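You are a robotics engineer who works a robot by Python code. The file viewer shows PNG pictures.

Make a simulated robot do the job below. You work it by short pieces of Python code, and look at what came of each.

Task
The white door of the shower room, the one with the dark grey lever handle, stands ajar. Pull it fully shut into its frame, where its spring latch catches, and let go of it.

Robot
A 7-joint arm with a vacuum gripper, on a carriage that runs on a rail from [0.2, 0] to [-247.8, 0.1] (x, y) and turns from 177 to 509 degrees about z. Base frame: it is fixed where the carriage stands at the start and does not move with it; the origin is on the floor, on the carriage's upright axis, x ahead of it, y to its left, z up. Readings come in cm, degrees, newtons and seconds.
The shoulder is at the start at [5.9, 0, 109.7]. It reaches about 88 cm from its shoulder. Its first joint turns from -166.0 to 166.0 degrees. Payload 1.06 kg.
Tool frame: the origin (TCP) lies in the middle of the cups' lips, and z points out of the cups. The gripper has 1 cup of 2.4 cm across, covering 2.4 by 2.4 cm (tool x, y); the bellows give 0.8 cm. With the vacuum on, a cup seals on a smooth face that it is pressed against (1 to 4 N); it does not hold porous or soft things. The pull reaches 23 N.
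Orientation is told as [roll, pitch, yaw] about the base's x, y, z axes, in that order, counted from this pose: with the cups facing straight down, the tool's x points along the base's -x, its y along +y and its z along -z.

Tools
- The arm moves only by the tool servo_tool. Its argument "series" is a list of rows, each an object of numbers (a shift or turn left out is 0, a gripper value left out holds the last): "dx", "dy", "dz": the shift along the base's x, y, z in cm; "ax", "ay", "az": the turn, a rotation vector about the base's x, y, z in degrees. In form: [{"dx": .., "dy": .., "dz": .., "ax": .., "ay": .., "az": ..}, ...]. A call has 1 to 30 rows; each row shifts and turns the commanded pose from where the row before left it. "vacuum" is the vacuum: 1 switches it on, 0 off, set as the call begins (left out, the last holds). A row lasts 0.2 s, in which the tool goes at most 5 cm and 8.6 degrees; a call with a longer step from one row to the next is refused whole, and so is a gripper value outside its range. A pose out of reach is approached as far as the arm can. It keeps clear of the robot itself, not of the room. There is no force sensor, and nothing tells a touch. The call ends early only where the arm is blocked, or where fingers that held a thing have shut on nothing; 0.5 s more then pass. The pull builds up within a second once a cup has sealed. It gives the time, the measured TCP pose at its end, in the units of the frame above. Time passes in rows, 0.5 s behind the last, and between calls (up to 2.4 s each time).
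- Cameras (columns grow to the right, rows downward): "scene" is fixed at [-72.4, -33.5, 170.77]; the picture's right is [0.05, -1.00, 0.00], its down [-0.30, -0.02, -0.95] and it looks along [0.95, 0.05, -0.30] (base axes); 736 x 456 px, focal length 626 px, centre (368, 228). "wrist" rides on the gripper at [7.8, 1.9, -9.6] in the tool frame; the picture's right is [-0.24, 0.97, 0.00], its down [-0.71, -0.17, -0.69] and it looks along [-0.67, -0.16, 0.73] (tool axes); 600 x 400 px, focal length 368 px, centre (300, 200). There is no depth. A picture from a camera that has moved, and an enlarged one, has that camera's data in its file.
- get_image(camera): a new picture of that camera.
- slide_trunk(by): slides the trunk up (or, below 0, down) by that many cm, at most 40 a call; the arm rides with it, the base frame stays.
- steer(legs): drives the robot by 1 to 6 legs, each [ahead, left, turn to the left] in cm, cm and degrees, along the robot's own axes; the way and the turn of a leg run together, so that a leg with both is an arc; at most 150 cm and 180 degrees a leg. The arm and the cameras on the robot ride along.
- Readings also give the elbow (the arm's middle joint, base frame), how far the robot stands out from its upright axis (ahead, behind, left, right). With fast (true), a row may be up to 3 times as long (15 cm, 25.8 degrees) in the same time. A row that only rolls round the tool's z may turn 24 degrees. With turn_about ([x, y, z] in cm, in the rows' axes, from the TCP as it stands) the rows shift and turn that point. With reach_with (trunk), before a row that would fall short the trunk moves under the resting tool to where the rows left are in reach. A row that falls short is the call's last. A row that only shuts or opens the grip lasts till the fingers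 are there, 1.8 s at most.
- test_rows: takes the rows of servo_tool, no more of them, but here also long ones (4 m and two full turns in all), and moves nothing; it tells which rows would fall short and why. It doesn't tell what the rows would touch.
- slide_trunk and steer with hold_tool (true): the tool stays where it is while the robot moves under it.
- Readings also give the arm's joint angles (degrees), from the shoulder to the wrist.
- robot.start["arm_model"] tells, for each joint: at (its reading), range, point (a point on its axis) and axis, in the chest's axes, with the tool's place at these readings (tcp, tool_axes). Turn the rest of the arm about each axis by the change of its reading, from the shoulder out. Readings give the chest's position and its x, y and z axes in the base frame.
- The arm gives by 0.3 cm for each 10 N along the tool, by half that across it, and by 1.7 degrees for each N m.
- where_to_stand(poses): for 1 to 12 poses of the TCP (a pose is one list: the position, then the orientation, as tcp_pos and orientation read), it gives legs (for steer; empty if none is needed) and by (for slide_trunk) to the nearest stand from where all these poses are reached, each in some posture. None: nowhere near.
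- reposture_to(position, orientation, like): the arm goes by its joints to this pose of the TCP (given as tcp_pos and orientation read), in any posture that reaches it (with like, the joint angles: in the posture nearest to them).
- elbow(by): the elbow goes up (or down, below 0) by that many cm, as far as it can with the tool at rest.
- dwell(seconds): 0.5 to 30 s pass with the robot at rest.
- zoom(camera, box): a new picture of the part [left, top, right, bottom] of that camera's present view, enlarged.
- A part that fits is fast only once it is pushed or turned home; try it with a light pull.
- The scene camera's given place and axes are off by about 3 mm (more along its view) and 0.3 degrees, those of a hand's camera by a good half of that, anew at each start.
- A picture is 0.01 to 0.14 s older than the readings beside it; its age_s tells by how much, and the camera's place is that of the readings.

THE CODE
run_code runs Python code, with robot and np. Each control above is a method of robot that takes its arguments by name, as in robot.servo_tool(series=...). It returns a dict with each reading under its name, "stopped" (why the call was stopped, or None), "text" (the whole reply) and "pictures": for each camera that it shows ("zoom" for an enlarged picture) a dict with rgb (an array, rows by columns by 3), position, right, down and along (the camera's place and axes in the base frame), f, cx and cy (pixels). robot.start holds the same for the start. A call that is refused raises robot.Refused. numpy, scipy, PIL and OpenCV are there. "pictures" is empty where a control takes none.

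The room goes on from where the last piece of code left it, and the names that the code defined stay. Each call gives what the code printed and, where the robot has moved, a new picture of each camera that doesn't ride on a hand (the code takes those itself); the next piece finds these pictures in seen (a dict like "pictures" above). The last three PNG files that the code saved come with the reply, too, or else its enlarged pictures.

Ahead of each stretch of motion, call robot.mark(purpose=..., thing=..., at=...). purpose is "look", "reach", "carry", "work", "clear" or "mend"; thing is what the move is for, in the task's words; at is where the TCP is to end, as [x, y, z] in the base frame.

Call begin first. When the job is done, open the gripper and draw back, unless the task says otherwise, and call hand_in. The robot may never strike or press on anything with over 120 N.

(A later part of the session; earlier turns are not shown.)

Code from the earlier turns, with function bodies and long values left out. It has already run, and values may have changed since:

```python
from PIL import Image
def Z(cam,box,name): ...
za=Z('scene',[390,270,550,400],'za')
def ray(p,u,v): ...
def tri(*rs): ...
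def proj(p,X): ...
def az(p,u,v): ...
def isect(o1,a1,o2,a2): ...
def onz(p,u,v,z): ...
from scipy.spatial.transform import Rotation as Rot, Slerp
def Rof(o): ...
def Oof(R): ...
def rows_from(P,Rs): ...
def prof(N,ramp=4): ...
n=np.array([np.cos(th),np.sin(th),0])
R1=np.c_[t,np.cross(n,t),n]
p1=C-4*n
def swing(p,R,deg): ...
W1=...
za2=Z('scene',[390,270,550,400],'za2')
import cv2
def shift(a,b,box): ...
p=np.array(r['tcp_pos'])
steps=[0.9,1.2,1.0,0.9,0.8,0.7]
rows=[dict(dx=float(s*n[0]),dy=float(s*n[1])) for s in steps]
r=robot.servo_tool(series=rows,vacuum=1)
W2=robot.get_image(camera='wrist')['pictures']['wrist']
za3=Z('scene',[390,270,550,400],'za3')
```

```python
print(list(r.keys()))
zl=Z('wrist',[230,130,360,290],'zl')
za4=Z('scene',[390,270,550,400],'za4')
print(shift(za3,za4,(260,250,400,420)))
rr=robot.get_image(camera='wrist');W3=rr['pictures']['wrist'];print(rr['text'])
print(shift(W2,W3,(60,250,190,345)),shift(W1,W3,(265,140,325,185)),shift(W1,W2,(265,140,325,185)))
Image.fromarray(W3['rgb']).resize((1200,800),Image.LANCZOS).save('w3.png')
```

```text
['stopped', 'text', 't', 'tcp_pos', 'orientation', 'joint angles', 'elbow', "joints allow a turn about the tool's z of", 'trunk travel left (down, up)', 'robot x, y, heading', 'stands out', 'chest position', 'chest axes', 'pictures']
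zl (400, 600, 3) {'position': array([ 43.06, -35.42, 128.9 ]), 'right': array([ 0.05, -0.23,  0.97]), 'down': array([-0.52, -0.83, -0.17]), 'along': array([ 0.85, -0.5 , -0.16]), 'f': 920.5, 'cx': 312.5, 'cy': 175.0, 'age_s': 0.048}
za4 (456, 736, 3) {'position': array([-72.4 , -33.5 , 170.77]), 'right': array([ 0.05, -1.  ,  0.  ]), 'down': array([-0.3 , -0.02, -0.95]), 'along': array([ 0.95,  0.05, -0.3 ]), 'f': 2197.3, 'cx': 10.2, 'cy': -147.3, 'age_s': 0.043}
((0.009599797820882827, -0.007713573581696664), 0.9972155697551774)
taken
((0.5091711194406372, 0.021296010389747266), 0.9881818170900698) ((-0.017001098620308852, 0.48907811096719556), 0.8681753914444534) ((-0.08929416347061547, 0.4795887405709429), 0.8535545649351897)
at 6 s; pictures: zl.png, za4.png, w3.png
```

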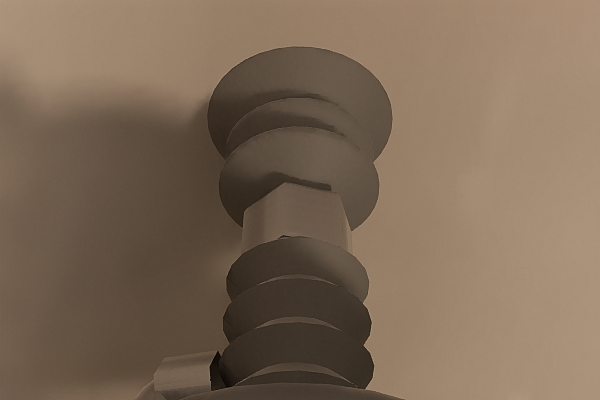

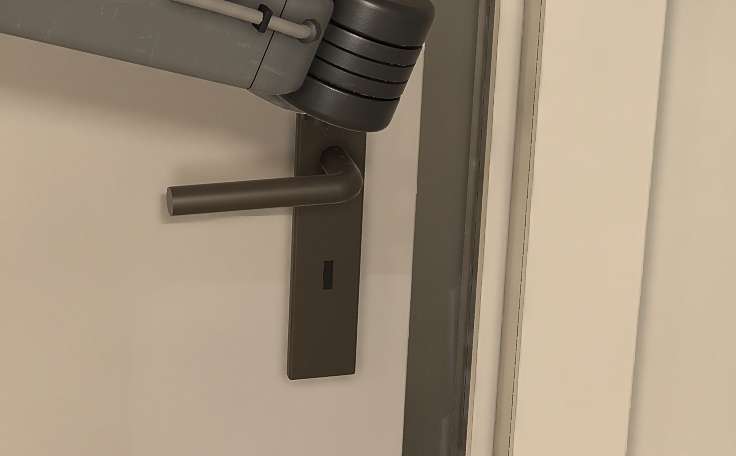

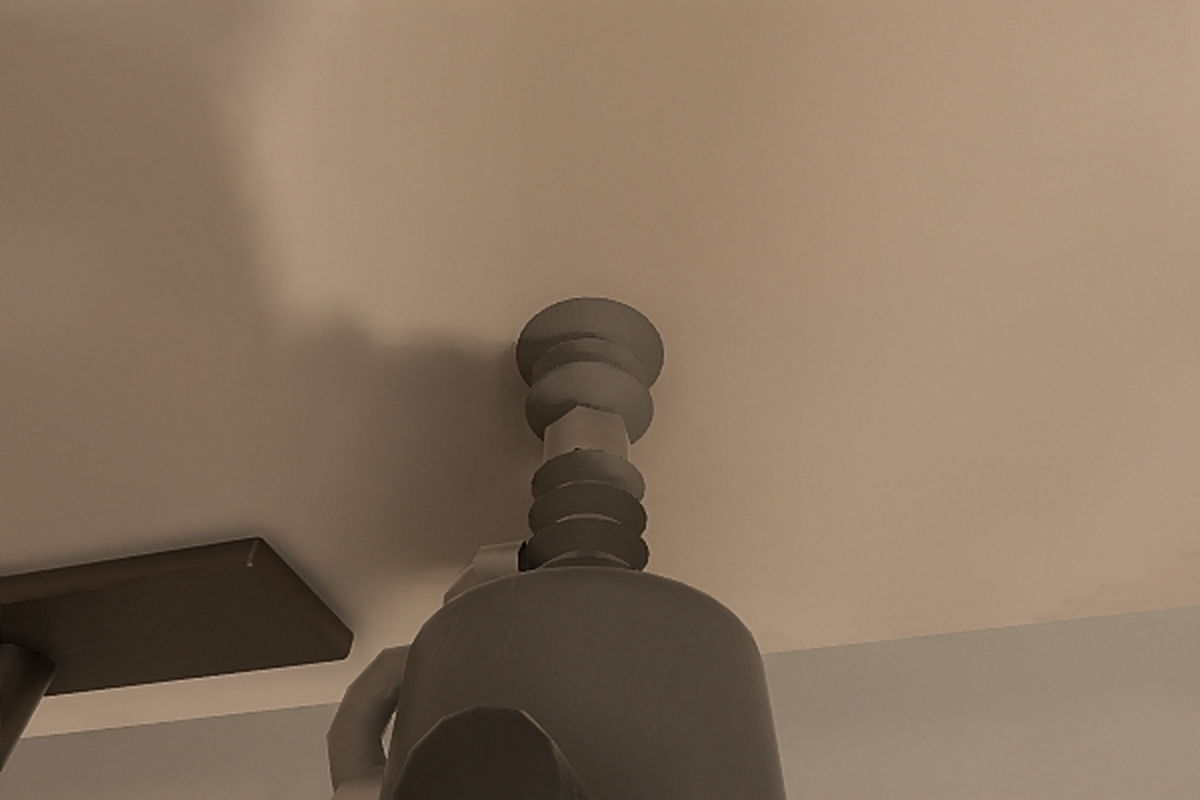

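```python
pk=p1+5.5*n
def arc(angs):
    q=[swing(pk,R1,-a) for a in angs];return rows_from([x[0] for x in q],[x[1] for x in q])
from scipy.optimize import brentq
phi=brentq(lambda a:swing(pk,R1,-a)[0][0]-37.2,5,20);print(phi,swing(pk,R1,-phi)[0])
robot.mark(purpose='work',thing='white door of the shower room',at=[float(x) for x in swing(pk,R1,-phi)[0]])
r=robot.servo_tool(series=arc([0,0.25,0.75,1.4,2.0]),vacuum=1);print(r['text'])
W4=robot.get_image(camera='wrist')['pictures']['wrist']
def tm(a,b,box):
    l,t_,r_,b_=box
    g=lambda p:cv2.cvtColor(p['rgb'],cv2.COLOR_RGB2GRAY)
    m=cv2.matchTemplate(g(b),g(a)[t_:b_,l:r_],cv2.TM_CCOEFF_NORMED);_,mx,_,loc=cv2.minMaxLoc(m);return loc[0]-l,loc[1]-t_,mx
d=tm(W3,W4,(80,255,190,340));print(d)
Image.fromarray(W4['rgb']).resize((1200,800),Image.LANCZOS).save('w4.png')
if np.hypot(d[0],d[1])<15 and d[2]>0.8:
    angs=2.0+(phi-2.0)*prof(14,3)
    r=robot.servo_tool(series=arc(angs),vacuum=1);print(r['text'])
    W5=robot.get_image(camera='wrist')['pictures']['wrist'];print(tm(W3,W5,(80,255,190,340)))
    Image.fromarray(W5['rgb']).resize((1200,800),Image.LANCZOS).save('w5.png')
    za5=Z('scene',[400,300,560,430],'za5')
```

```text
13.174806408940022 [ 37.2  -42.01 127.  ]
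t: 6.9
tcp_pos: [51.01, -41.68, 127.17]
orientation: [90.0, -0.1, -80.4]
joint angles: [39.3, 29.7, -29.0, 86.3, 108.7, 81.1, -22.5]
elbow: [19.82, -13.84, 137.04]
joints allow a turn about the tool's z of: [190.0, -150.0]
trunk travel left (down, up): [-50.4, 8.6]
robot x, y, heading: [-0.16, 0.15, 0.0]
stands out: [51.5, 268.7, 21.8, 50.5]
chest position: [-0.08, 0.04, 109.6]
chest axes: [[1.0, -0.0001, 0.0002], [0.0001, 1.0, 0.0002], [-0.0002, -0.0002, 1.0]]
(0, 0, 0.9907593727111816)
t: 10.0
tcp_pos: [38.21, -41.96, 126.89]
orientation: [89.9, 0.2, -91.3]
joint angles: [42.0, 16.3, -36.6, 106.3, 105.1, 82.7, -29.0]
elbow: [13.43, -9.71, 140.78]
joints allow a turn about the tool's z of: [200.0, -140.0]
trunk travel left (down, up): [-50.4, 8.6]
robot x, y, heading: [-0.14, 0.15, 0.0]
stands out: [38.2, 268.8, 21.9, 46.9]
chest position: [0.11, 0.13, 109.58]
chest axes: [[1.0, 0.0003, -0.0016], [-0.0003, 1.0, -0.0001], [0.0016, 0.0001, 1.0]]
(4, 0, 0.8999711871147156)
za5 (456, 736, 3) {'position': array([-72.4 , -33.5 , 170.77]), 'right': array([ 0.05, -1.  ,  0.  ]), 'down': array([-0.3 , -0.02, -0.95]), 'along': array([ 0.95,  0.05, -0.3 ]), 'f': 2197.3, 'cx': -24.9, 'cy': -252.6, 'age_s': 0.097}
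at 10 s; pictures: scene, w4.png, w5.png, za5.png
```

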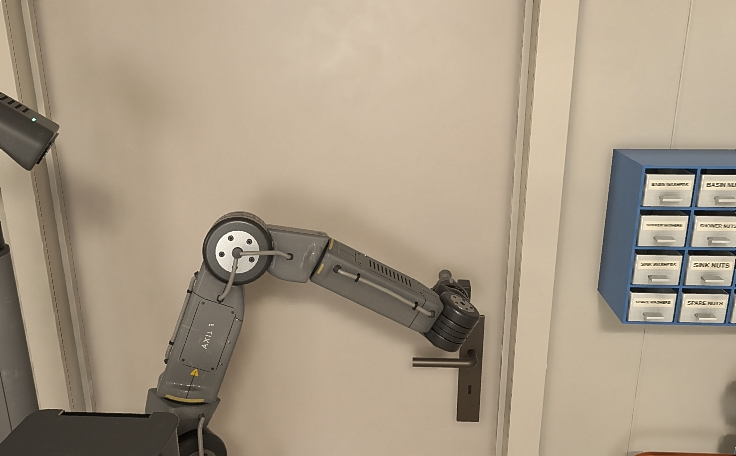

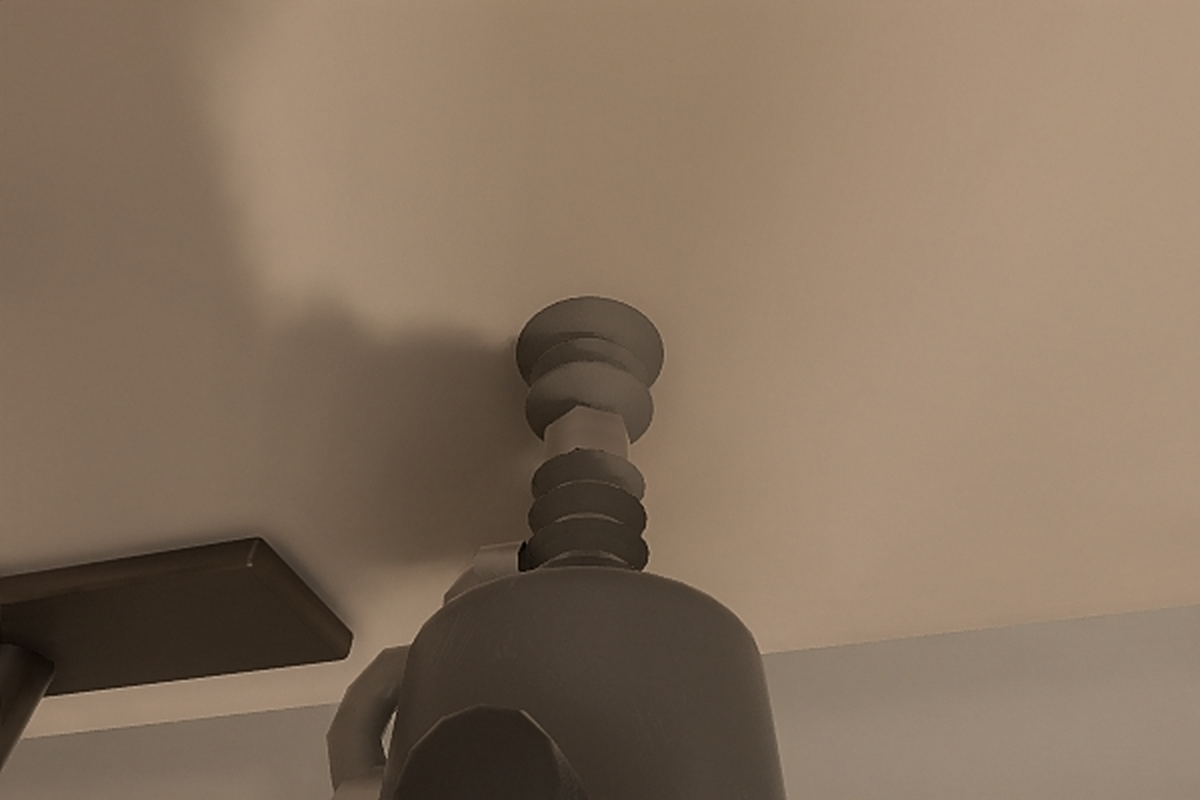

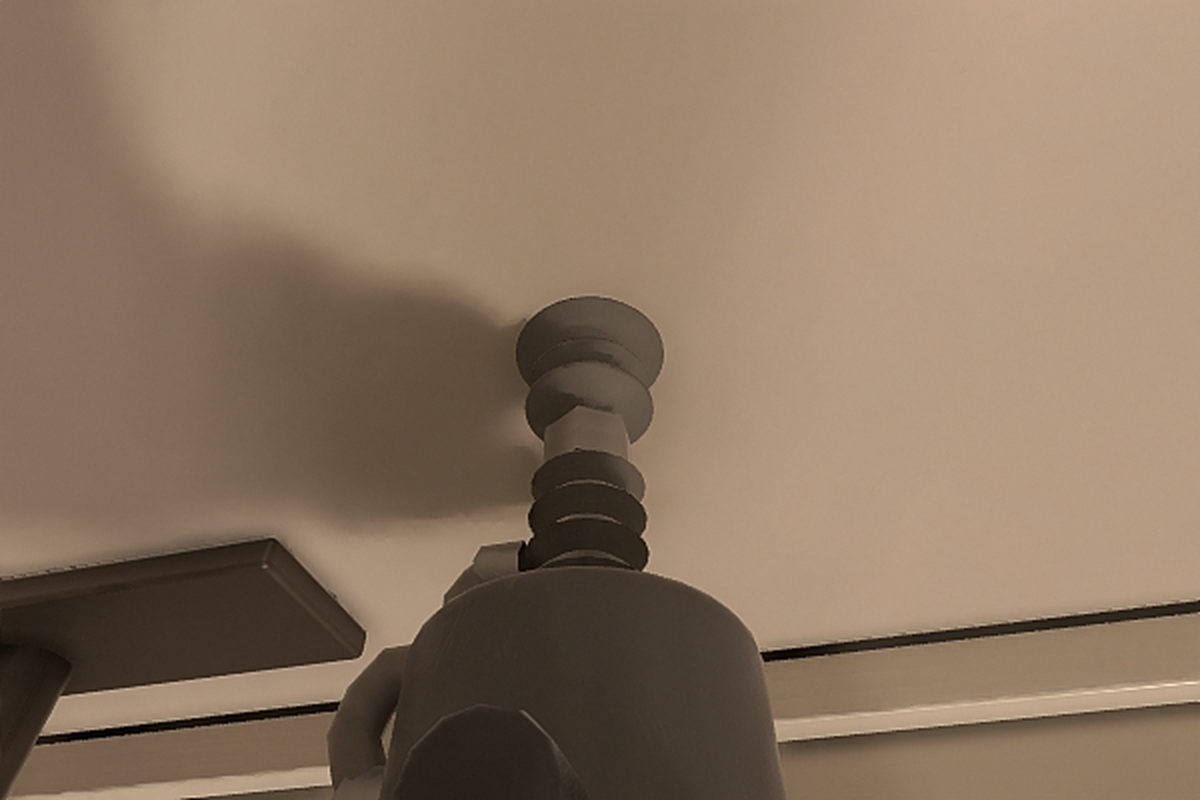

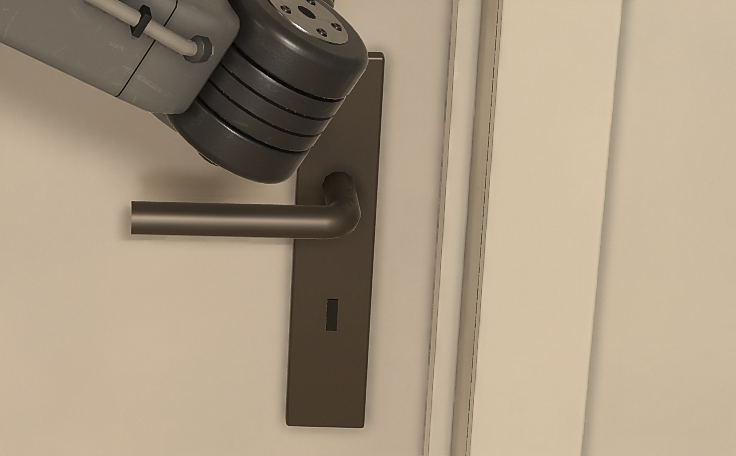

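```python
rr=robot.get_image(camera='wrist');W6=rr['pictures']['wrist'];print({k:v for k,v in W6.items() if k!='rgb'},W5['position'],tm(W5,W6,(80,255,190,335)))
zm=Z('wrist',[480,280,600,370],'zm')
zn=Z('wrist',[0,300,170,400],'zn')
zo=Z('scene',[0,0,150,100],'zo')
```

```text
{'position': array([ 28.85, -33.84, 128.86]), 'right': array([-0.  , -0.24,  0.97]), 'down': array([-0.7 , -0.69, -0.17]), 'along': array([ 0.71, -0.68, -0.17]), 'f': 368.2, 'cx': 300.0, 'cy': 200.0, 'age_s': 0.035} [ 28.85 -33.84 128.86] (0, 0, 0.9996911883354187)
zm (400, 600, 3) {'position': array([ 28.85, -33.84, 128.86]), 'right': array([-0.  , -0.24,  0.97]), 'down': array([-0.7 , -0.69, -0.17]), 'along': array([ 0.71, -0.68, -0.17]), 'f': 1636.5, 'cx': -733.3, 'cy': -355.6, 'age_s': 0.035}
zn (400, 600, 3) {'position': array([ 28.85, -33.84, 128.86]), 'right': array([-0.  , -0.24,  0.97]), 'down': array([-0.7 , -0.69, -0.17]), 'along': array([ 0.71, -0.68, -0.17]), 'f': 1299.6, 'cx': 1058.8, 'cy': -305.9, 'age_s': 0.035}
zo (456, 736, 3) {'position': array([-72.4 , -33.5 , 170.77]), 'right': array([ 0.05, -1.  ,  0.  ]), 'down': array([-0.3 , -0.02, -0.95]), 'along': array([ 0.95,  0.05, -0.3 ]), 'f': 2856.5, 'cx': 1678.1, 'cy': 1039.7, 'age_s': 0.097}
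at 10 s; pictures: zm.png, zn.png, zo.png
```

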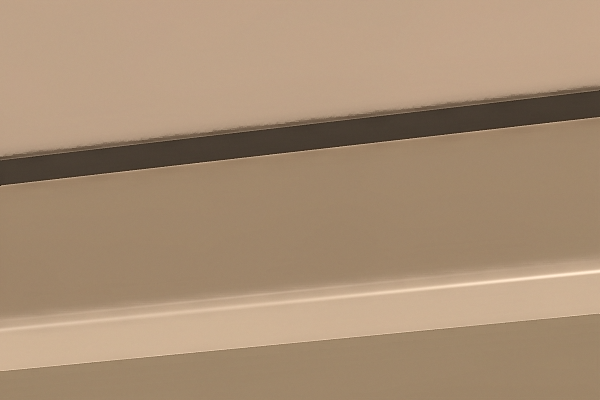

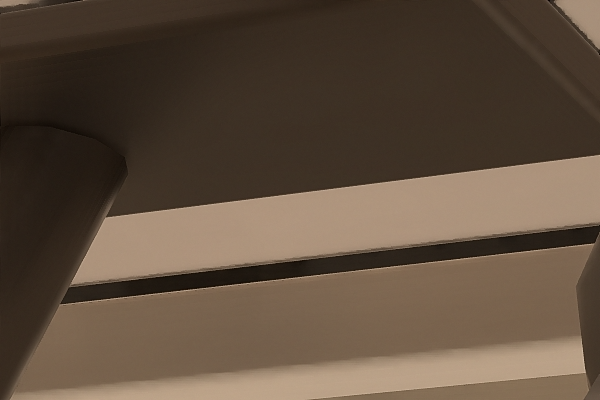

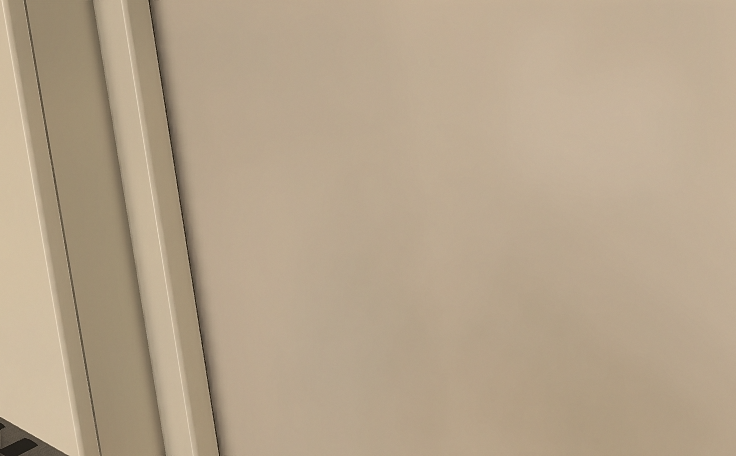

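```python
wo6=W6['position']
for nm,pts,y in (('door edge',[(0,159),(599,89)],-54.5),('stop back',[(0,185),(599,117)],-53.72),('stop front',[(0,329),(599,270)],-53.72),('stop inner',[(0,370),(599,314)],-54.88)):
    a=[az(zm,*q) for q in pts];print(nm,np.array(a),isect(wo6,np.mean(a),[0,y],0))
for nm,pts in (('door edge',[(68,287),(598,225)]),('stop back',[(61,304),(590,244)])):
    print(nm,np.array([az(zn,*q) for q in pts]))
# door angle from the scene camera: plate's bottom corners, lever
for p,qs in ((za,((296,393),(362,388))),(za3,((290,380),(356,374))),(za5,((287,425),(364,428)))):
    print([onz(p,*q,95.1) for q in qs])
for e in (((132,201),(322,205)),((132,234),(322,238))):
    a=onz(za5,*e[0],110.8);b=onz(za5,*e[1],110.8);print('lever',a,b,np.degrees(np.arctan2(b[0]-a[0],a[1]-b[1])))
zp=Z('scene',[10,0,90,50],'zp')
```

```text
door edge [-63.9  -63.88] [ 38.98 -54.5 ]
stop back [-64.66 -64.64] [ 38.27 -53.72]
stop front [-68.71 -68.72] [ 36.59 -53.72]
stop inner [-69.83 -69.85] [ 36.58 -54.88]
door edge [-64.04 -63.99]
stop back [-64.77 -64.75]
[array([ 52.97, -45.51,  95.1 ]), array([ 53.8 , -49.82,  95.1 ])]
[array([ 54.54, -45.24,  95.1 ]), array([ 55.51, -49.6 ,  95.1 ])]
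[array([ 38.09, -45.94,  95.1 ]), array([ 38.02, -50.36,  95.1 ])]
lever [ 35.55 -36.6  110.8 ] [ 35.64 -46.98 110.8 ] 0.49619050266139786
lever [ 32.   -36.54 110.8 ] [ 32.1  -46.63 110.8 ] 0.5644775347768839
zp (456, 736, 3) {'position': array([-72.4 , -33.5 , 170.77]), 'right': array([ 0.05, -1.  ,  0.  ]), 'down': array([-0.3 , -0.02, -0.95]), 'along': array([ 0.95,  0.05, -0.3 ]), 'f': 5713.0, 'cx': 3268.2, 'cy': 2079.4, 'age_s': 0.097}
at 10 s; pictures: zp.png
```

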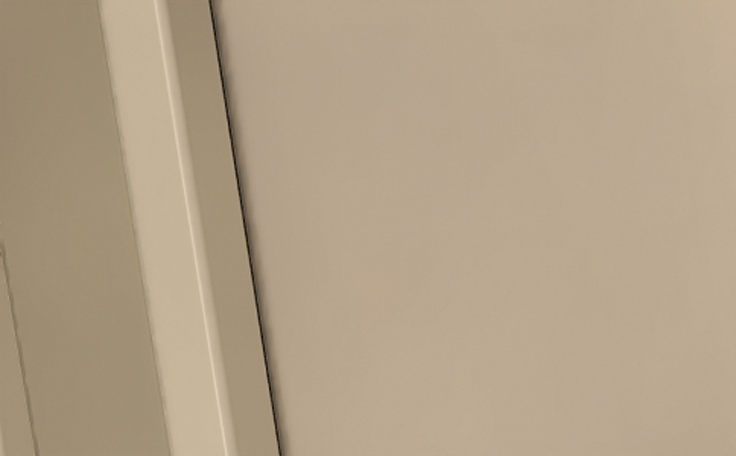

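```python
phi2=brentq(lambda a:swing(pk,R1,-a)[0][0]-39.0,5,20)
robot.mark(purpose='work',thing='white door of the shower room (check that the latch holds)',at=[float(x) for x in swing(pk,R1,-phi2)[0]])
r=robot.servo_tool(series=arc(phi+(phi2-phi)*np.array([0,.4,.75,1])),vacuum=1);print(r['text'])
W7=robot.get_image(camera='wrist')['pictures']['wrist'];print(tm(W6,W7,(80,255,190,335)))
Image.fromarray(W7['rgb']).resize((1200,800),Image.LANCZOS).save('w7.png')
zm2=Z('wrist',[480,280,600,370],'zm2')
za6=Z('scene',[400,300,560,430],'za6');print(shift(za5,za6,(260,280,400,450)))
```

```text
t: 11.0
tcp_pos: [38.94, -41.99, 126.81]
orientation: [89.9, -0.1, -90.3]
joint angles: [41.7, 17.4, -36.0, 104.9, 105.5, 82.7, -28.9]
elbow: [13.96, -9.95, 140.54]
joints allow a turn about the tool's z of: [200.0, -140.0]
trunk travel left (down, up): [-50.4, 8.6]
robot x, y, heading: [-0.16, 0.15, 0.0]
stands out: [39.1, 268.7, 21.9, 47.1]
chest position: [-0.18, 0.08, 109.68]
chest axes: [[1.0, -0.0001, 0.0001], [0.0001, 1.0, -0.0005], [-0.0001, 0.0005, 1.0]]
(-1, -2, 0.9808385372161865)
zm2 (400, 600, 3) {'position': array([ 29.48, -34.01, 128.77]), 'right': array([ 0.  , -0.23,  0.97]), 'down': array([-0.69, -0.7 , -0.17]), 'along': array([ 0.72, -0.67, -0.16]), 'f': 1636.5, 'cx': -733.3, 'cy': -355.6, 'age_s': 0.022}
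za6 (456, 736, 3) {'position': array([-72.4 , -33.5 , 170.77]), 'right': array([ 0.05, -1.  ,  0.  ]), 'down': array([-0.3 , -0.02, -0.95]), 'along': array([ 0.95,  0.05, -0.3 ]), 'f': 2197.3, 'cx': -24.9, 'cy': -252.6, 'age_s': 0.051}
((-0.8064504074762908, -9.510933555572478), 0.8602227441322656)
at 11 s; pictures: scene, w7.png, zm2.png, za6.png
```

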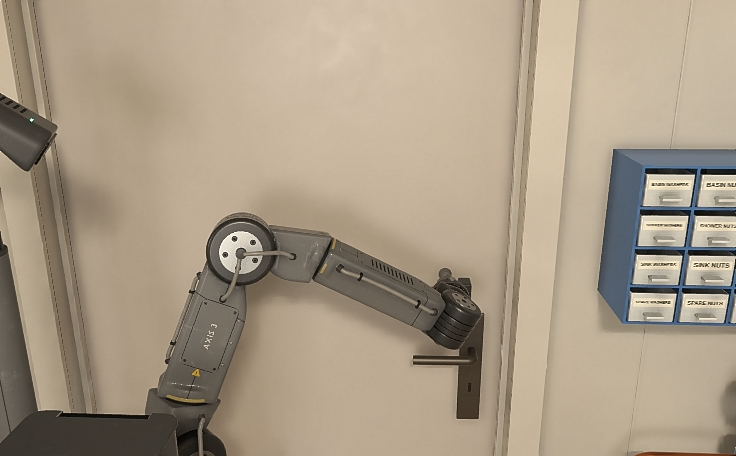

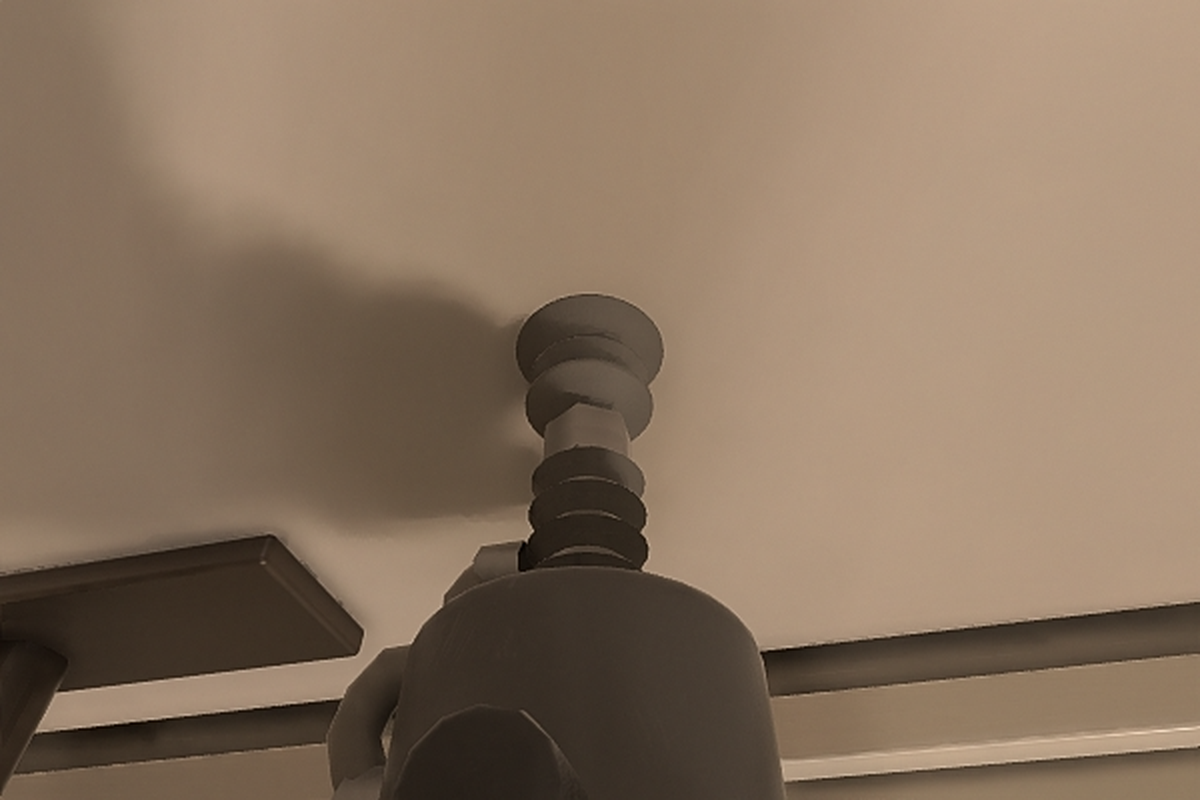

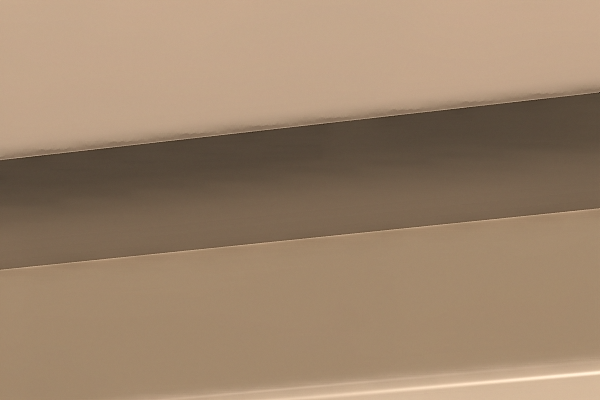

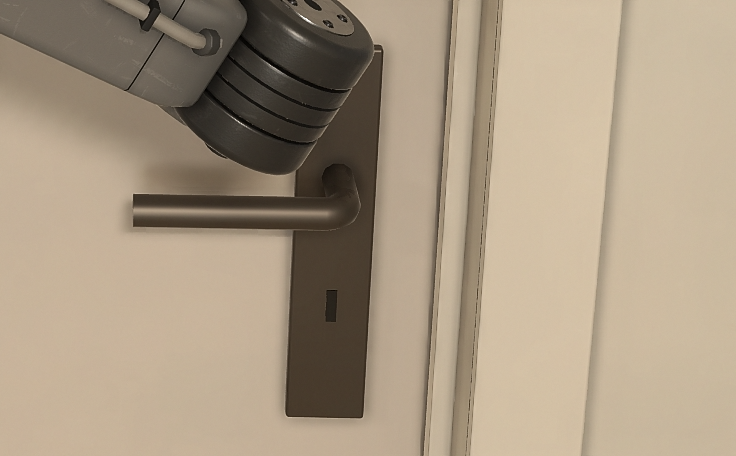

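```python
W8=robot.get_image(camera='wrist')['pictures']['wrist'];print(W7['position'],W8['position'],tm(W7,W8,(80,255,190,335)))
for nm,W in (('W1',W1),('W3',W3),('W4',W4),('W6',W6),('W7',W7),('W8',W8)):
    g=W['rgb'].astype(float).mean(2)[140:158,288:302].mean(1);dg=-np.diff(g);dg[dg<dg.max()*.3]=0
    print(nm,'lip top',round(140.5+(dg*np.arange(len(dg))).sum()/dg.sum(),2))
zq=Z('wrist',[0,335,100,400],'zq')
a=zq['rgb'].astype(float);Image.fromarray((255*(a/255)**0.55).astype(np.uint8)).resize((1200,800),Image.LANCZOS).save('zq.png')
zm3=Z('wrist',[480,280,600,370],'zm3')
for nm,pts,y in (('door edge',[(0,160),(599,92)],-54.3),('stop back',[(0,269),(599,208)],-53.8)):
    a=[az(zm2,*q) for q in pts];print(nm,np.array(a),isect(zm2['position'],np.mean(a),[0,y],0))
am=robot.start['arm_model']
def FK(q):
    R=np.eye(3);T=np.zeros(3)
    for i in range(7):
        ax=np.array(am['axis'][i]);pt=np.array(am['point'][i]);Q=Rot.from_rotvec(ax/np.linalg.norm(ax)*np.radians(q[i]-am['at'][i])).as_matrix()
        T=T+R@(pt-Q@pt);R=R@Q
    return R@np.array(am['tcp'])+T+np.array([-0.06,0.06,109.6])
for q,c in (([41.6,30.0,-30.7,86.5,107.2,86.7,-22.3],p1),([38.4,32.8,-28.1,81.4,109.3,80.7,-20.7],pk),([39.3,29.7,-29.0,86.3,108.7,81.1,-22.5],swing(pk,R1,-2)[0]),([42.0,16.3,-36.6,106.3,105.1,82.7,-29.0],swing(pk,R1,-phi)[0]),(r['joint angles'],swing(pk,R1,-phi2)[0])): print(FK(q),c,FK(q)-c)
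```

```text
[ 29.48 -34.01 128.77] [ 29.48 -34.01 128.77] (0, 0, 0.9996731877326965)
W1 lip top 147.75
W3 lip top 148.5
W4 lip top 147.89
W6 lip top 147.86
W7 lip top 146.5
W8 lip top 146.5
zq (400, 600, 3) {'position': array([ 29.48, -34.01, 128.77]), 'right': array([ 0.  , -0.23,  0.97]), 'down': array([-0.69, -0.7 , -0.17]), 'along': array([ 0.72, -0.67, -0.16]), 'f': 2209.3, 'cx': 1800.0, 'cy': -800.0, 'age_s': 0.022}
zm3 (400, 600, 3) {'position': array([ 29.48, -34.01, 128.77]), 'right': array([ 0.  , -0.23,  0.97]), 'down': array([-0.69, -0.7 , -0.17]), 'along': array([ 0.72, -0.67, -0.16]), 'f': 1636.5, 'cx': -733.3, 'cy': -355.6, 'age_s': 0.022}
door edge [-63.13 -63.12] [ 39.76 -54.3 ]
stop back [-66.26 -66.27] [ 38.18 -53.8 ]
[ 48.23 -42.36 126.87] [ 48.37 -42.27 127.  ] [-0.14 -0.1  -0.13]
[ 53.97 -41.12 126.98] [ 53.76 -41.18 127.  ] [ 0.21  0.06 -0.02]
[ 51.16 -41.57 127.01] [ 51.26 -41.55 127.  ] [-0.1  -0.02  0.01]
[ 37.97 -41.96 126.85] [ 37.2  -42.01 127.  ] [ 0.77  0.05 -0.15]
[ 39.03 -42.01 126.82] [ 39.  -42.1 127. ] [ 0.03  0.1  -0.18]
at 11 s; pictures: zq.png, zm3.png
```

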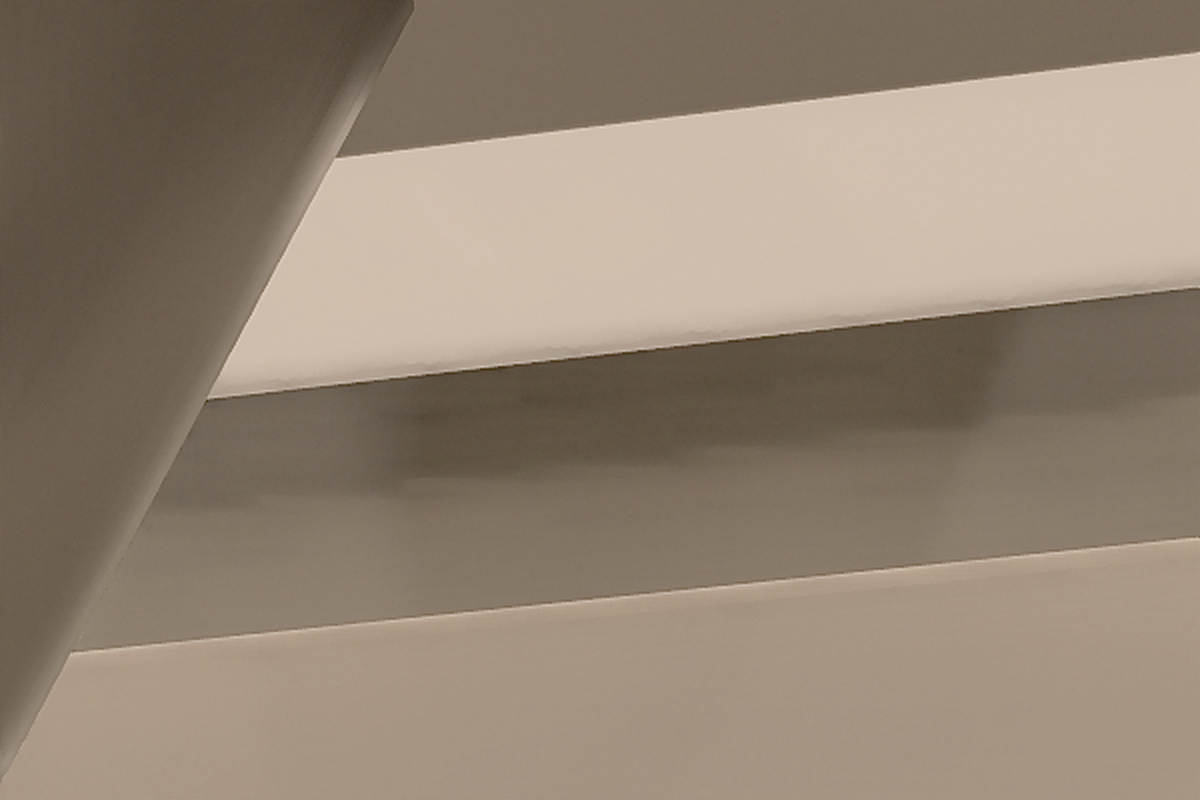

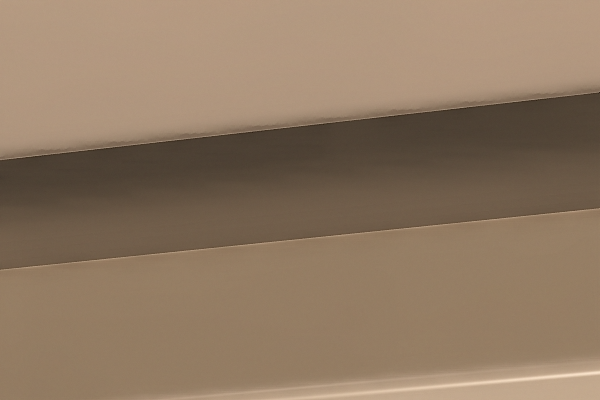

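```python
def sim(steps,xend,m,tf,tc,prof_,home=37.65,after=()):
    xs=xend+sum(steps)-np.r_[0,np.cumsum(steps)];xs=np.r_[xs,after]/100;ts=.2*np.arange(len(xs))
    k=2400.;c=k*tc;ma=4.;x=xs[0];v=0;f=x;dt=1e-3;off=False;Fm=0;Fa=0;xmin=x
    for i in range(int((ts[-1]+.9)/dt)):
        u=np.interp(i*dt,ts,xs);f+=(u-f)*dt/max(tf,dt)
        res=np.interp(x*100,*prof_)+(2.5 if v<0 else 0)-6*v
        if not off:
            a=(k*(f-x)-c*v+res)/(m+ma);F=res-m*a;Fm=max(Fm,F)
            if x>.40:Fa=max(Fa,F)
            if F>23:off=True
        else:a=res/m
        v+=a*dt;x+=v*dt;xmin=min(xmin,x)
        if x*100<=home:return 'HOME v%2.0f acc%2.0f%s'%(-v*100,Fa,'*' if off else ' ')
    return 'x%.2f   acc%2.0f%s'%(xmin*100,Fa,'*' if off else ' ')
profs={'ramp':([37.6,38.1,39.1],[27,18,0]),'steep':([37.6,38.1,38.5],[40,18,0]),'wall':([37.6,38.05,38.2],[35,35,0])}
for steps,xend in (([1,2,3,4],36.9),([1,2,3,4],36.5),([1,2,3,4],36.0),([1.2,2.4,3.6,4.8],36.8),([1.2,2.4,3.6,4.8],36.3),([1.2,2.4,3.6,4.8],35.5),([1.5,3,4.5],36.7)):
    print(steps,xend)
    for m in (5,10,16):
        for tf,tc in ((.03,.08),(.1,.08),(.02,.17)):
            print('  ',m,tf,tc,[sim(steps,xend,m,tf,tc,p_) for p_ in profs.values()])
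```

```text
[1, 2, 3, 4] 36.9
   5 0.03 0.08 ['x37.69   acc 5*', 'x37.73   acc 5*', 'x37.77   acc 5*']
   5 0.1 0.08 ['x37.95   acc 5*', 'x37.91   acc 5*', 'x37.95   acc 5*']
   5 0.02 0.17 ['x37.94   acc 5*', 'x38.00   acc 5*', 'x38.05   acc 5*']
   10 0.03 0.08 ['HOME v 8 acc 7 ', 'HOME v 8 acc 7 ', 'HOME v 7 acc 7 ']
   10 0.1 0.08 ['x37.76   acc 6*', 'x37.75   acc 6*', 'x37.79   acc 6*']
   10 0.02 0.17 ['x37.90   acc 6*', 'x37.92   acc 6*', 'x37.97   acc 6*']
   16 0.03 0.08 ['HOME v12 acc 9 ', 'HOME v12 acc 9 ', 'HOME v12 acc 9 ']
   16 0.1 0.08 ['HOME v 5 acc 8 ', 'HOME v 5 acc 8 ', 'HOME v 4 acc 8 ']
   16 0.02 0.17 ['x37.81   acc 8*', 'x37.82   acc 8*', 'x37.86   acc 8*']
[1, 2, 3, 4] 36.5
   5 0.03 0.08 ['HOME v 8 acc 5 ', 'x37.65   acc 5*', 'x37.69   acc 5*']
   5 0.1 0.08 ['x37.77   acc 5*', 'x37.81   acc 5*', 'x37.87   acc 5*']
   5 0.02 0.17 ['x37.85   acc 5*', 'x37.92   acc 5*', 'x38.01   acc 5*']
   10 0.03 0.08 ['HOME v12 acc 7 ', 'HOME v12 acc 7 ', 'HOME v11 acc 7 ']
   10 0.1 0.08 ['HOME v 4 acc 6 ', 'HOME v 3 acc 6 ', 'HOME v 2 acc 6 ']
   10 0.02 0.17 ['x37.73   acc 6*', 'x37.80   acc 6*', 'x37.87   acc 6*']
   16 0.03 0.08 ['HOME v14 acc 9 ', 'HOME v14 acc 9 ', 'HOME v14 acc 9 ']
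   16 0.1 0.08 ['HOME v 9 acc 8 ', 'HOME v 9 acc 8 ', 'HOME v 9 acc 8 ']
   16 0.02 0.17 ['HOME v 3 acc 8 ', 'x37.67   acc 8*', 'x37.70   acc 8*']
[1, 2, 3, 4] 36.0
   5 0.03 0.08 ['HOME v12 acc 5 ', 'HOME v 4 acc 5*', 'x37.72   acc 5*']
   5 0.1 0.08 ['HOME v 5 acc 5*', 'x37.73   acc 5*', 'x37.79   acc 5*']
   5 0.02 0.17 ['x37.74   acc 5*', 'x37.84   acc 5*', 'x37.94   acc 5*']
   10 0.03 0.08 ['HOME v14 acc 7 ', 'HOME v14 acc 7 ', 'HOME v14 acc 7 ']
   10 0.1 0.08 ['HOME v 9 acc 6 ', 'HOME v 9 acc 6 ', 'HOME v 8 acc 6 ']
   10 0.02 0.17 ['HOME v 5 acc 6 ', 'x37.67   acc 6*', 'x37.73   acc 6*']
   16 0.03 0.08 ['HOME v16 acc 9 ', 'HOME v16 acc 9 ', 'HOME v16 acc 9 ']
   16 0.1 0.08 ['HOME v12 acc 8 ', 'HOME v12 acc 8 ', 'HOME v12 acc 8 ']
   16 0.02 0.17 ['HOME v 8 acc 8 ', 'HOME v 7 acc 8 ', 'HOME v 7 acc 8 ']
[1.2, 2.4, 3.6, 4.8] 36.8
   5 0.03 0.08 ['HOME v 5 acc 6 ', 'x37.65   acc 6*', 'x37.67   acc 6*']
   5 0.1 0.08 ['x37.88   acc 5*', 'x37.86   acc 5*', 'x37.91   acc 5*']
   5 0.02 0.17 ['x37.92   acc 5*', 'x37.98   acc 5*', 'x38.04   acc 5*']
   10 0.03 0.08 ['HOME v12 acc 7 ', 'HOME v12 acc 7 ', 'HOME v12 acc 7 ']
   10 0.1 0.08 ['x37.66   acc 7*', 'x37.68   acc 7*', 'x37.70   acc 7*']
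   10 0.02 0.17 ['x37.85   acc 7*', 'x37.89   acc 7*', 'x37.95   acc 7*']
   16 0.03 0.08 ['HOME v16 acc10 ', 'HOME v16 acc10 ', 'HOME v16 acc10 ']
   16 0.1 0.08 ['HOME v 9 acc 9 ', 'HOME v 9 acc 9 ', 'HOME v 9 acc 9 ']
   16 0.02 0.17 ['x37.74   acc 9*', 'x37.77   acc 9*', 'x37.81   acc 9*']
[1.2, 2.4, 3.6, 4.8] 36.3
   5 0.03 0.08 ['HOME v12 acc 6 ', 'HOME v12 acc 6 ', 'HOME v11 acc 6 ']
   5 0.1 0.08 ['x37.67   acc 5*', 'x37.74   acc 5*', 'x37.79   acc 5*']
   5 0.02 0.17 ['x37.81   acc 5*', 'x37.88   acc 5*', 'x37.98   acc 5*']
   10 0.03 0.08 ['HOME v16 acc 7 ', 'HOME v16 acc 7 ', 'HOME v16 acc 7 ']
   10 0.1 0.08 ['HOME v 9 acc 7 ', 'HOME v 8 acc 7 ', 'HOME v 8 acc 7 ']
   10 0.02 0.17 ['HOME v 1 acc 7*', 'x37.74   acc 7*', 'x37.80   acc 7*']
   16 0.03 0.08 ['HOME v18 acc10 ', 'HOME v19 acc10 ', 'HOME v19 acc10 ']
   16 0.1 0.08 ['HOME v13 acc 9 ', 'HOME v13 acc 9 ', 'HOME v13 acc 9 ']
   16 0.02 0.17 ['HOME v 6 acc 9 ', 'HOME v 5 acc 9 ', 'HOME v 4 acc 9 ']
[1.2, 2.4, 3.6, 4.8] 35.5
   5 0.03 0.08 ['HOME v17 acc 6 ', 'HOME v14 acc 6*', 'HOME v 9 acc 6*']
   5 0.1 0.08 ['HOME v11 acc 5 ', 'HOME v 7 acc 5*', 'x37.66   acc 5*']
   5 0.02 0.17 ['HOME v 6 acc 5*', 'x37.75   acc 5*', 'x37.85   acc 5*']
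   10 0.03 0.08 ['HOME v19 acc 7 ', 'HOME v19 acc 7 ', 'HOME v19 acc 7 ']
   10 0.1 0.08 ['HOME v14 acc 7 ', 'HOME v15 acc 7 ', 'HOME v14 acc 7 ']
   10 0.02 0.17 ['HOME v10 acc 7 ', 'HOME v 9 acc 7 ', 'HOME v 9 acc 7 ']
   16 0.03 0.08 ['HOME v21 acc10 ', 'HOME v21 acc10 ', 'HOME v20 acc10 ']
   16 0.1 0.08 ['HOME v17 acc 9 ', 'HOME v17 acc 9 ', 'HOME v17 acc 9 ']
   16 0.02 0.17 ['HOME v12 acc 9 ', 'HOME v12 acc 9 ', 'HOME v12 acc 9 ']
[1.5, 3, 4.5] 36.7
   5 0.03 0.08 ['HOME v 6 acc 6 ', 'HOME v 2 acc 6*', 'x37.67   acc 6*']
   5 0.1 0.08 ['x37.84   acc 6*', 'x37.84   acc 6*', 'x37.89   acc 6*']
   5 0.02 0.17 ['x37.90   acc 6*', 'x37.96   acc 6*', 'x38.03   acc 6*']
   10 0.03 0.08 ['HOME v12 acc 8 ', 'HOME v12 acc 8 ', 'HOME v12 acc 8 ']
   10 0.1 0.08 ['HOME v 2 acc 8 ', 'x37.66   acc 8*', 'x37.68   acc 8*']
   10 0.02 0.17 ['x37.81   acc 8*', 'x37.86   acc 8*', 'x37.92   acc 8*']
   16 0.03 0.08 ['HOME v15 acc12 ', 'HOME v16 acc12 ', 'HOME v15 acc12 ']
   16 0.1 0.08 ['HOME v 9 acc11 ', 'HOME v 9 acc11 ', 'HOME v 9 acc11 ']
   16 0.02 0.17 ['x37.69   acc10*', 'x37.73   acc10*', 'x37.78   acc10*']
at 11 s; pictures: none, as the robot has not moved
```

```python
for steps,xend,aft in (([1.4,2.8,4.2,4.9],36.2,()),([1.4,2.8,4.2,4.9],36.0,(37.2,)),([1.4,2.8,4.2,4.9],35.6,(37.2,)),([1.5,3,4.5,6],36.7,()),([1.5,3,4.5,6],36.3,(37.1,))):
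    print(steps,xend,aft)
    for m in (5,10,16):
        for tf,tc in ((.03,.08),(.1,.08),(.02,.17)):
            print('  ',m,tf,tc,[sim(steps,xend,m,tf,tc,p_,after=aft) for p_ in profs.values()])
```

```text
[1.4, 2.8, 4.2, 4.9] 36.2 ()
   5 0.03 0.08 ['HOME v14 acc 6 ', 'HOME v13 acc 6 ', 'HOME v13 acc 6 ']
   5 0.1 0.08 ['HOME v 4 acc 5 ', 'x37.71   acc 5*', 'x37.76   acc 5*']
   5 0.02 0.17 ['x37.78   acc 6*', 'x37.87   acc 6*', 'x37.96   acc 6*']
   10 0.03 0.08 ['HOME v17 acc 8 ', 'HOME v17 acc 8 ', 'HOME v17 acc 8 ']
   10 0.1 0.08 ['HOME v10 acc 7 ', 'HOME v10 acc 7 ', 'HOME v 9 acc 7 ']
   10 0.02 0.17 ['HOME v 4 acc 8 ', 'x37.71   acc 8*', 'x37.77   acc 8*']
   16 0.03 0.08 ['HOME v19 acc11 ', 'HOME v20 acc11 ', 'HOME v20 acc11 ']
   16 0.1 0.08 ['HOME v14 acc10 ', 'HOME v14 acc10 ', 'HOME v14 acc10 ']
   16 0.02 0.17 ['HOME v 7 acc10 ', 'HOME v 6 acc10 ', 'HOME v 6 acc10 ']
[1.4, 2.8, 4.2, 4.9] 36.0 (37.2,)
   5 0.03 0.08 ['HOME v14 acc 6 ', 'HOME v14 acc 6 ', 'HOME v13 acc 6 ']
   5 0.1 0.08 ['x37.71   acc 5 ', 'x37.74   acc 5*', 'x37.78   acc 5*']
   5 0.02 0.17 ['x37.97   acc 6 ', 'x37.95   acc 6*', 'x38.01   acc 6*']
   10 0.03 0.08 ['HOME v18 acc 8 ', 'HOME v18 acc 8 ', 'HOME v17 acc 8 ']
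   10 0.1 0.08 ['HOME v 9 acc 7 ', 'HOME v 8 acc 7 ', 'HOME v 8 acc 7 ']
   10 0.02 0.17 ['x37.84   acc 8 ', 'x37.83   acc 8*', 'x37.87   acc 8*']
   16 0.03 0.08 ['HOME v20 acc11 ', 'HOME v20 acc11 ', 'HOME v20 acc11 ']
   16 0.1 0.08 ['HOME v13 acc10 ', 'HOME v14 acc10 ', 'HOME v13 acc10 ']
   16 0.02 0.17 ['x37.68   acc10*', 'x37.69   acc10*', 'x37.71   acc10*']
[1.4, 2.8, 4.2, 4.9] 35.6 (37.2,)
   5 0.03 0.08 ['HOME v17 acc 6 ', 'HOME v16 acc 6*', 'HOME v16 acc 6 ']
   5 0.1 0.08 ['HOME v 6 acc 5 ', 'x37.66   acc 5*', 'x37.68   acc 5*']
   5 0.02 0.17 ['x37.81   acc 6 ', 'x37.86   acc 6*', 'x37.94   acc 6*']
   10 0.03 0.08 ['HOME v19 acc 8 ', 'HOME v19 acc 8 ', 'HOME v19 acc 8 ']
   10 0.1 0.08 ['HOME v12 acc 7 ', 'HOME v12 acc 7 ', 'HOME v12 acc 7 ']
   10 0.02 0.17 ['x37.68   acc 8*', 'x37.71   acc 8*', 'x37.74   acc 8*']
   16 0.03 0.08 ['HOME v21 acc11 ', 'HOME v21 acc11 ', 'HOME v21 acc11 ']
   16 0.1 0.08 ['HOME v16 acc10 ', 'HOME v16 acc10 ', 'HOME v16 acc10 ']
   16 0.02 0.17 ['HOME v 6 acc10 ', 'HOME v 6 acc10 ', 'HOME v 5 acc10 ']
[1.5, 3, 4.5, 6] 36.7 ()
   5 0.03 0.08 ['HOME v10 acc 7 ', 'HOME v10 acc 7 ', 'HOME v 9 acc 7 ']
   5 0.1 0.08 ['x37.81   acc 6*', 'x37.81   acc 6*', 'x37.86   acc 6*']
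   5 0.02 0.17 ['x37.90   acc 6*', 'x37.96   acc 6*', 'x38.03   acc 6*']
   10 0.03 0.08 ['HOME v17 acc 9 ', 'HOME v17 acc 9 ', 'HOME v17 acc 9 ']
   10 0.1 0.08 ['HOME v 6 acc 8 ', 'HOME v 6 acc 8 ', 'HOME v 5 acc 8 ']
   10 0.02 0.17 ['x37.81   acc 8*', 'x37.85   acc 8*', 'x37.92   acc 8*']
   16 0.03 0.08 ['HOME v21 acc12 ', 'HOME v21 acc12 ', 'HOME v21 acc12 ']
   16 0.1 0.08 ['HOME v13 acc11 ', 'HOME v13 acc11 ', 'HOME v13 acc11 ']
   16 0.02 0.17 ['x37.66   acc11*', 'x37.71   acc11*', 'x37.75   acc11*']
[1.5, 3, 4.5, 6] 36.3 (37.1,)
   5 0.03 0.08 ['HOME v14 acc 7 ', 'HOME v14 acc 7 ', 'HOME v13 acc 7 ']
   5 0.1 0.08 ['x37.80   acc 6 ', 'x37.79   acc 6*', 'x37.83   acc 6*']
   5 0.02 0.17 ['x38.02   acc 6 ', 'x38.02   acc 6 ', 'x38.05   acc 6*']
   10 0.03 0.08 ['HOME v20 acc 9 ', 'HOME v20 acc 9 ', 'HOME v19 acc 9 ']
   10 0.1 0.08 ['HOME v 7 acc 8 ', 'HOME v 7 acc 8 ', 'HOME v 7 acc 8 ']
   10 0.02 0.17 ['x37.95   acc 8 ', 'x37.92   acc 8*', 'x37.96   acc 8*']
   16 0.03 0.08 ['HOME v22 acc12 ', 'HOME v23 acc12 ', 'HOME v23 acc12 ']
   16 0.1 0.08 ['HOME v14 acc11 ', 'HOME v14 acc11 ', 'HOME v14 acc11 ']
   16 0.02 0.17 ['x37.78   acc11 ', 'x37.78   acc11*', 'x37.81   acc11*']
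at 11 s; pictures: none, as the robot has not moved
```

```python
A=lambda x:brentq(lambda a:swing(pk,R1,-a)[0][0]-x,-10,25)
xs=[39.0,39.8,41.5,44.0,46.5,48.2,49.0,49.1,47.7,44.9,40.7,35.8,37.2]
rows=arc([A(x) for x in xs])
tr=robot.test_rows(series=rows)['text'];print(tr)
if tr.strip()=='every row is in reach':
    robot.mark(purpose='work',thing='white door of the shower room (pull shut till the latch catches)',at=[float(x) for x in swing(pk,R1,-A(37.2))[0]])
    r=robot.servo_tool(series=rows,vacuum=1);print(r['text'],FK(r['joint angles']))
    W9=robot.get_image(camera='wrist')['pictures']['wrist'];print(tm(W6,W9,(80,255,190,335)))
    Image.fromarray(W9['rgb']).resize((1200,800),Image.LANCZOS).save('w9.png')
    zm4=Z('wrist',[480,280,600,370],'zm4')
    za7=Z('scene',[400,300,560,430],'za7');print(shift(za5,za7,(260,280,400,450)))
```

```text
every row is in reach
t: 12.6
tcp_pos: [39.84, -42.02, 126.74]
orientation: [89.8, -0.1, -89.4]
joint angles: [41.6, 18.3, -35.1, 103.6, 105.6, 82.4, -28.6]
elbow: [14.21, -10.45, 140.13]
joints allow a turn about the tool's z of: [200.0, -140.0]
trunk travel left (down, up): [-50.3, 8.7]
robot x, y, heading: [-0.07, -0.28, -0.2]
stands out: [39.3, 268.7, 21.9, 47.4]
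chest position: [-0.24, 0.13, 109.65]
chest axes: [[1.0, -0.0014, 0.0008], [0.0014, 1.0, -0.0003], [-0.0008, 0.0003, 1.0]]
stopped in row 4: the arm was blocked; the commanded pose is now the measured one [ 40.09 -41.98 126.75]
(-6, 17, 0.9474183917045593)
zm4 (400, 600, 3) {'position': array([ 30.25, -34.15, 128.79]), 'right': array([ 0.01, -0.23,  0.97]), 'down': array([-0.68, -0.71, -0.17]), 'along': array([ 0.73, -0.66, -0.16]), 'f': 1636.5, 'cx': -733.3, 'cy': -355.6, 'age_s': 0.024}
za7 (456, 736, 3) {'position': array([-72.4 , -33.5 , 170.77]), 'right': array([ 0.05, -1.  ,  0.  ]), 'down': array([-0.3 , -0.02, -0.95]), 'along': array([ 0.95,  0.05, -0.3 ]), 'f': 2197.3, 'cx': -24.9, 'cy': -252.6, 'age_s': 0.052}
((-0.7825021101127589, -9.495351403456127), 0.8800444446964029)
at 13 s; pictures: scene, w9.png, zm4.png, za7.png
```

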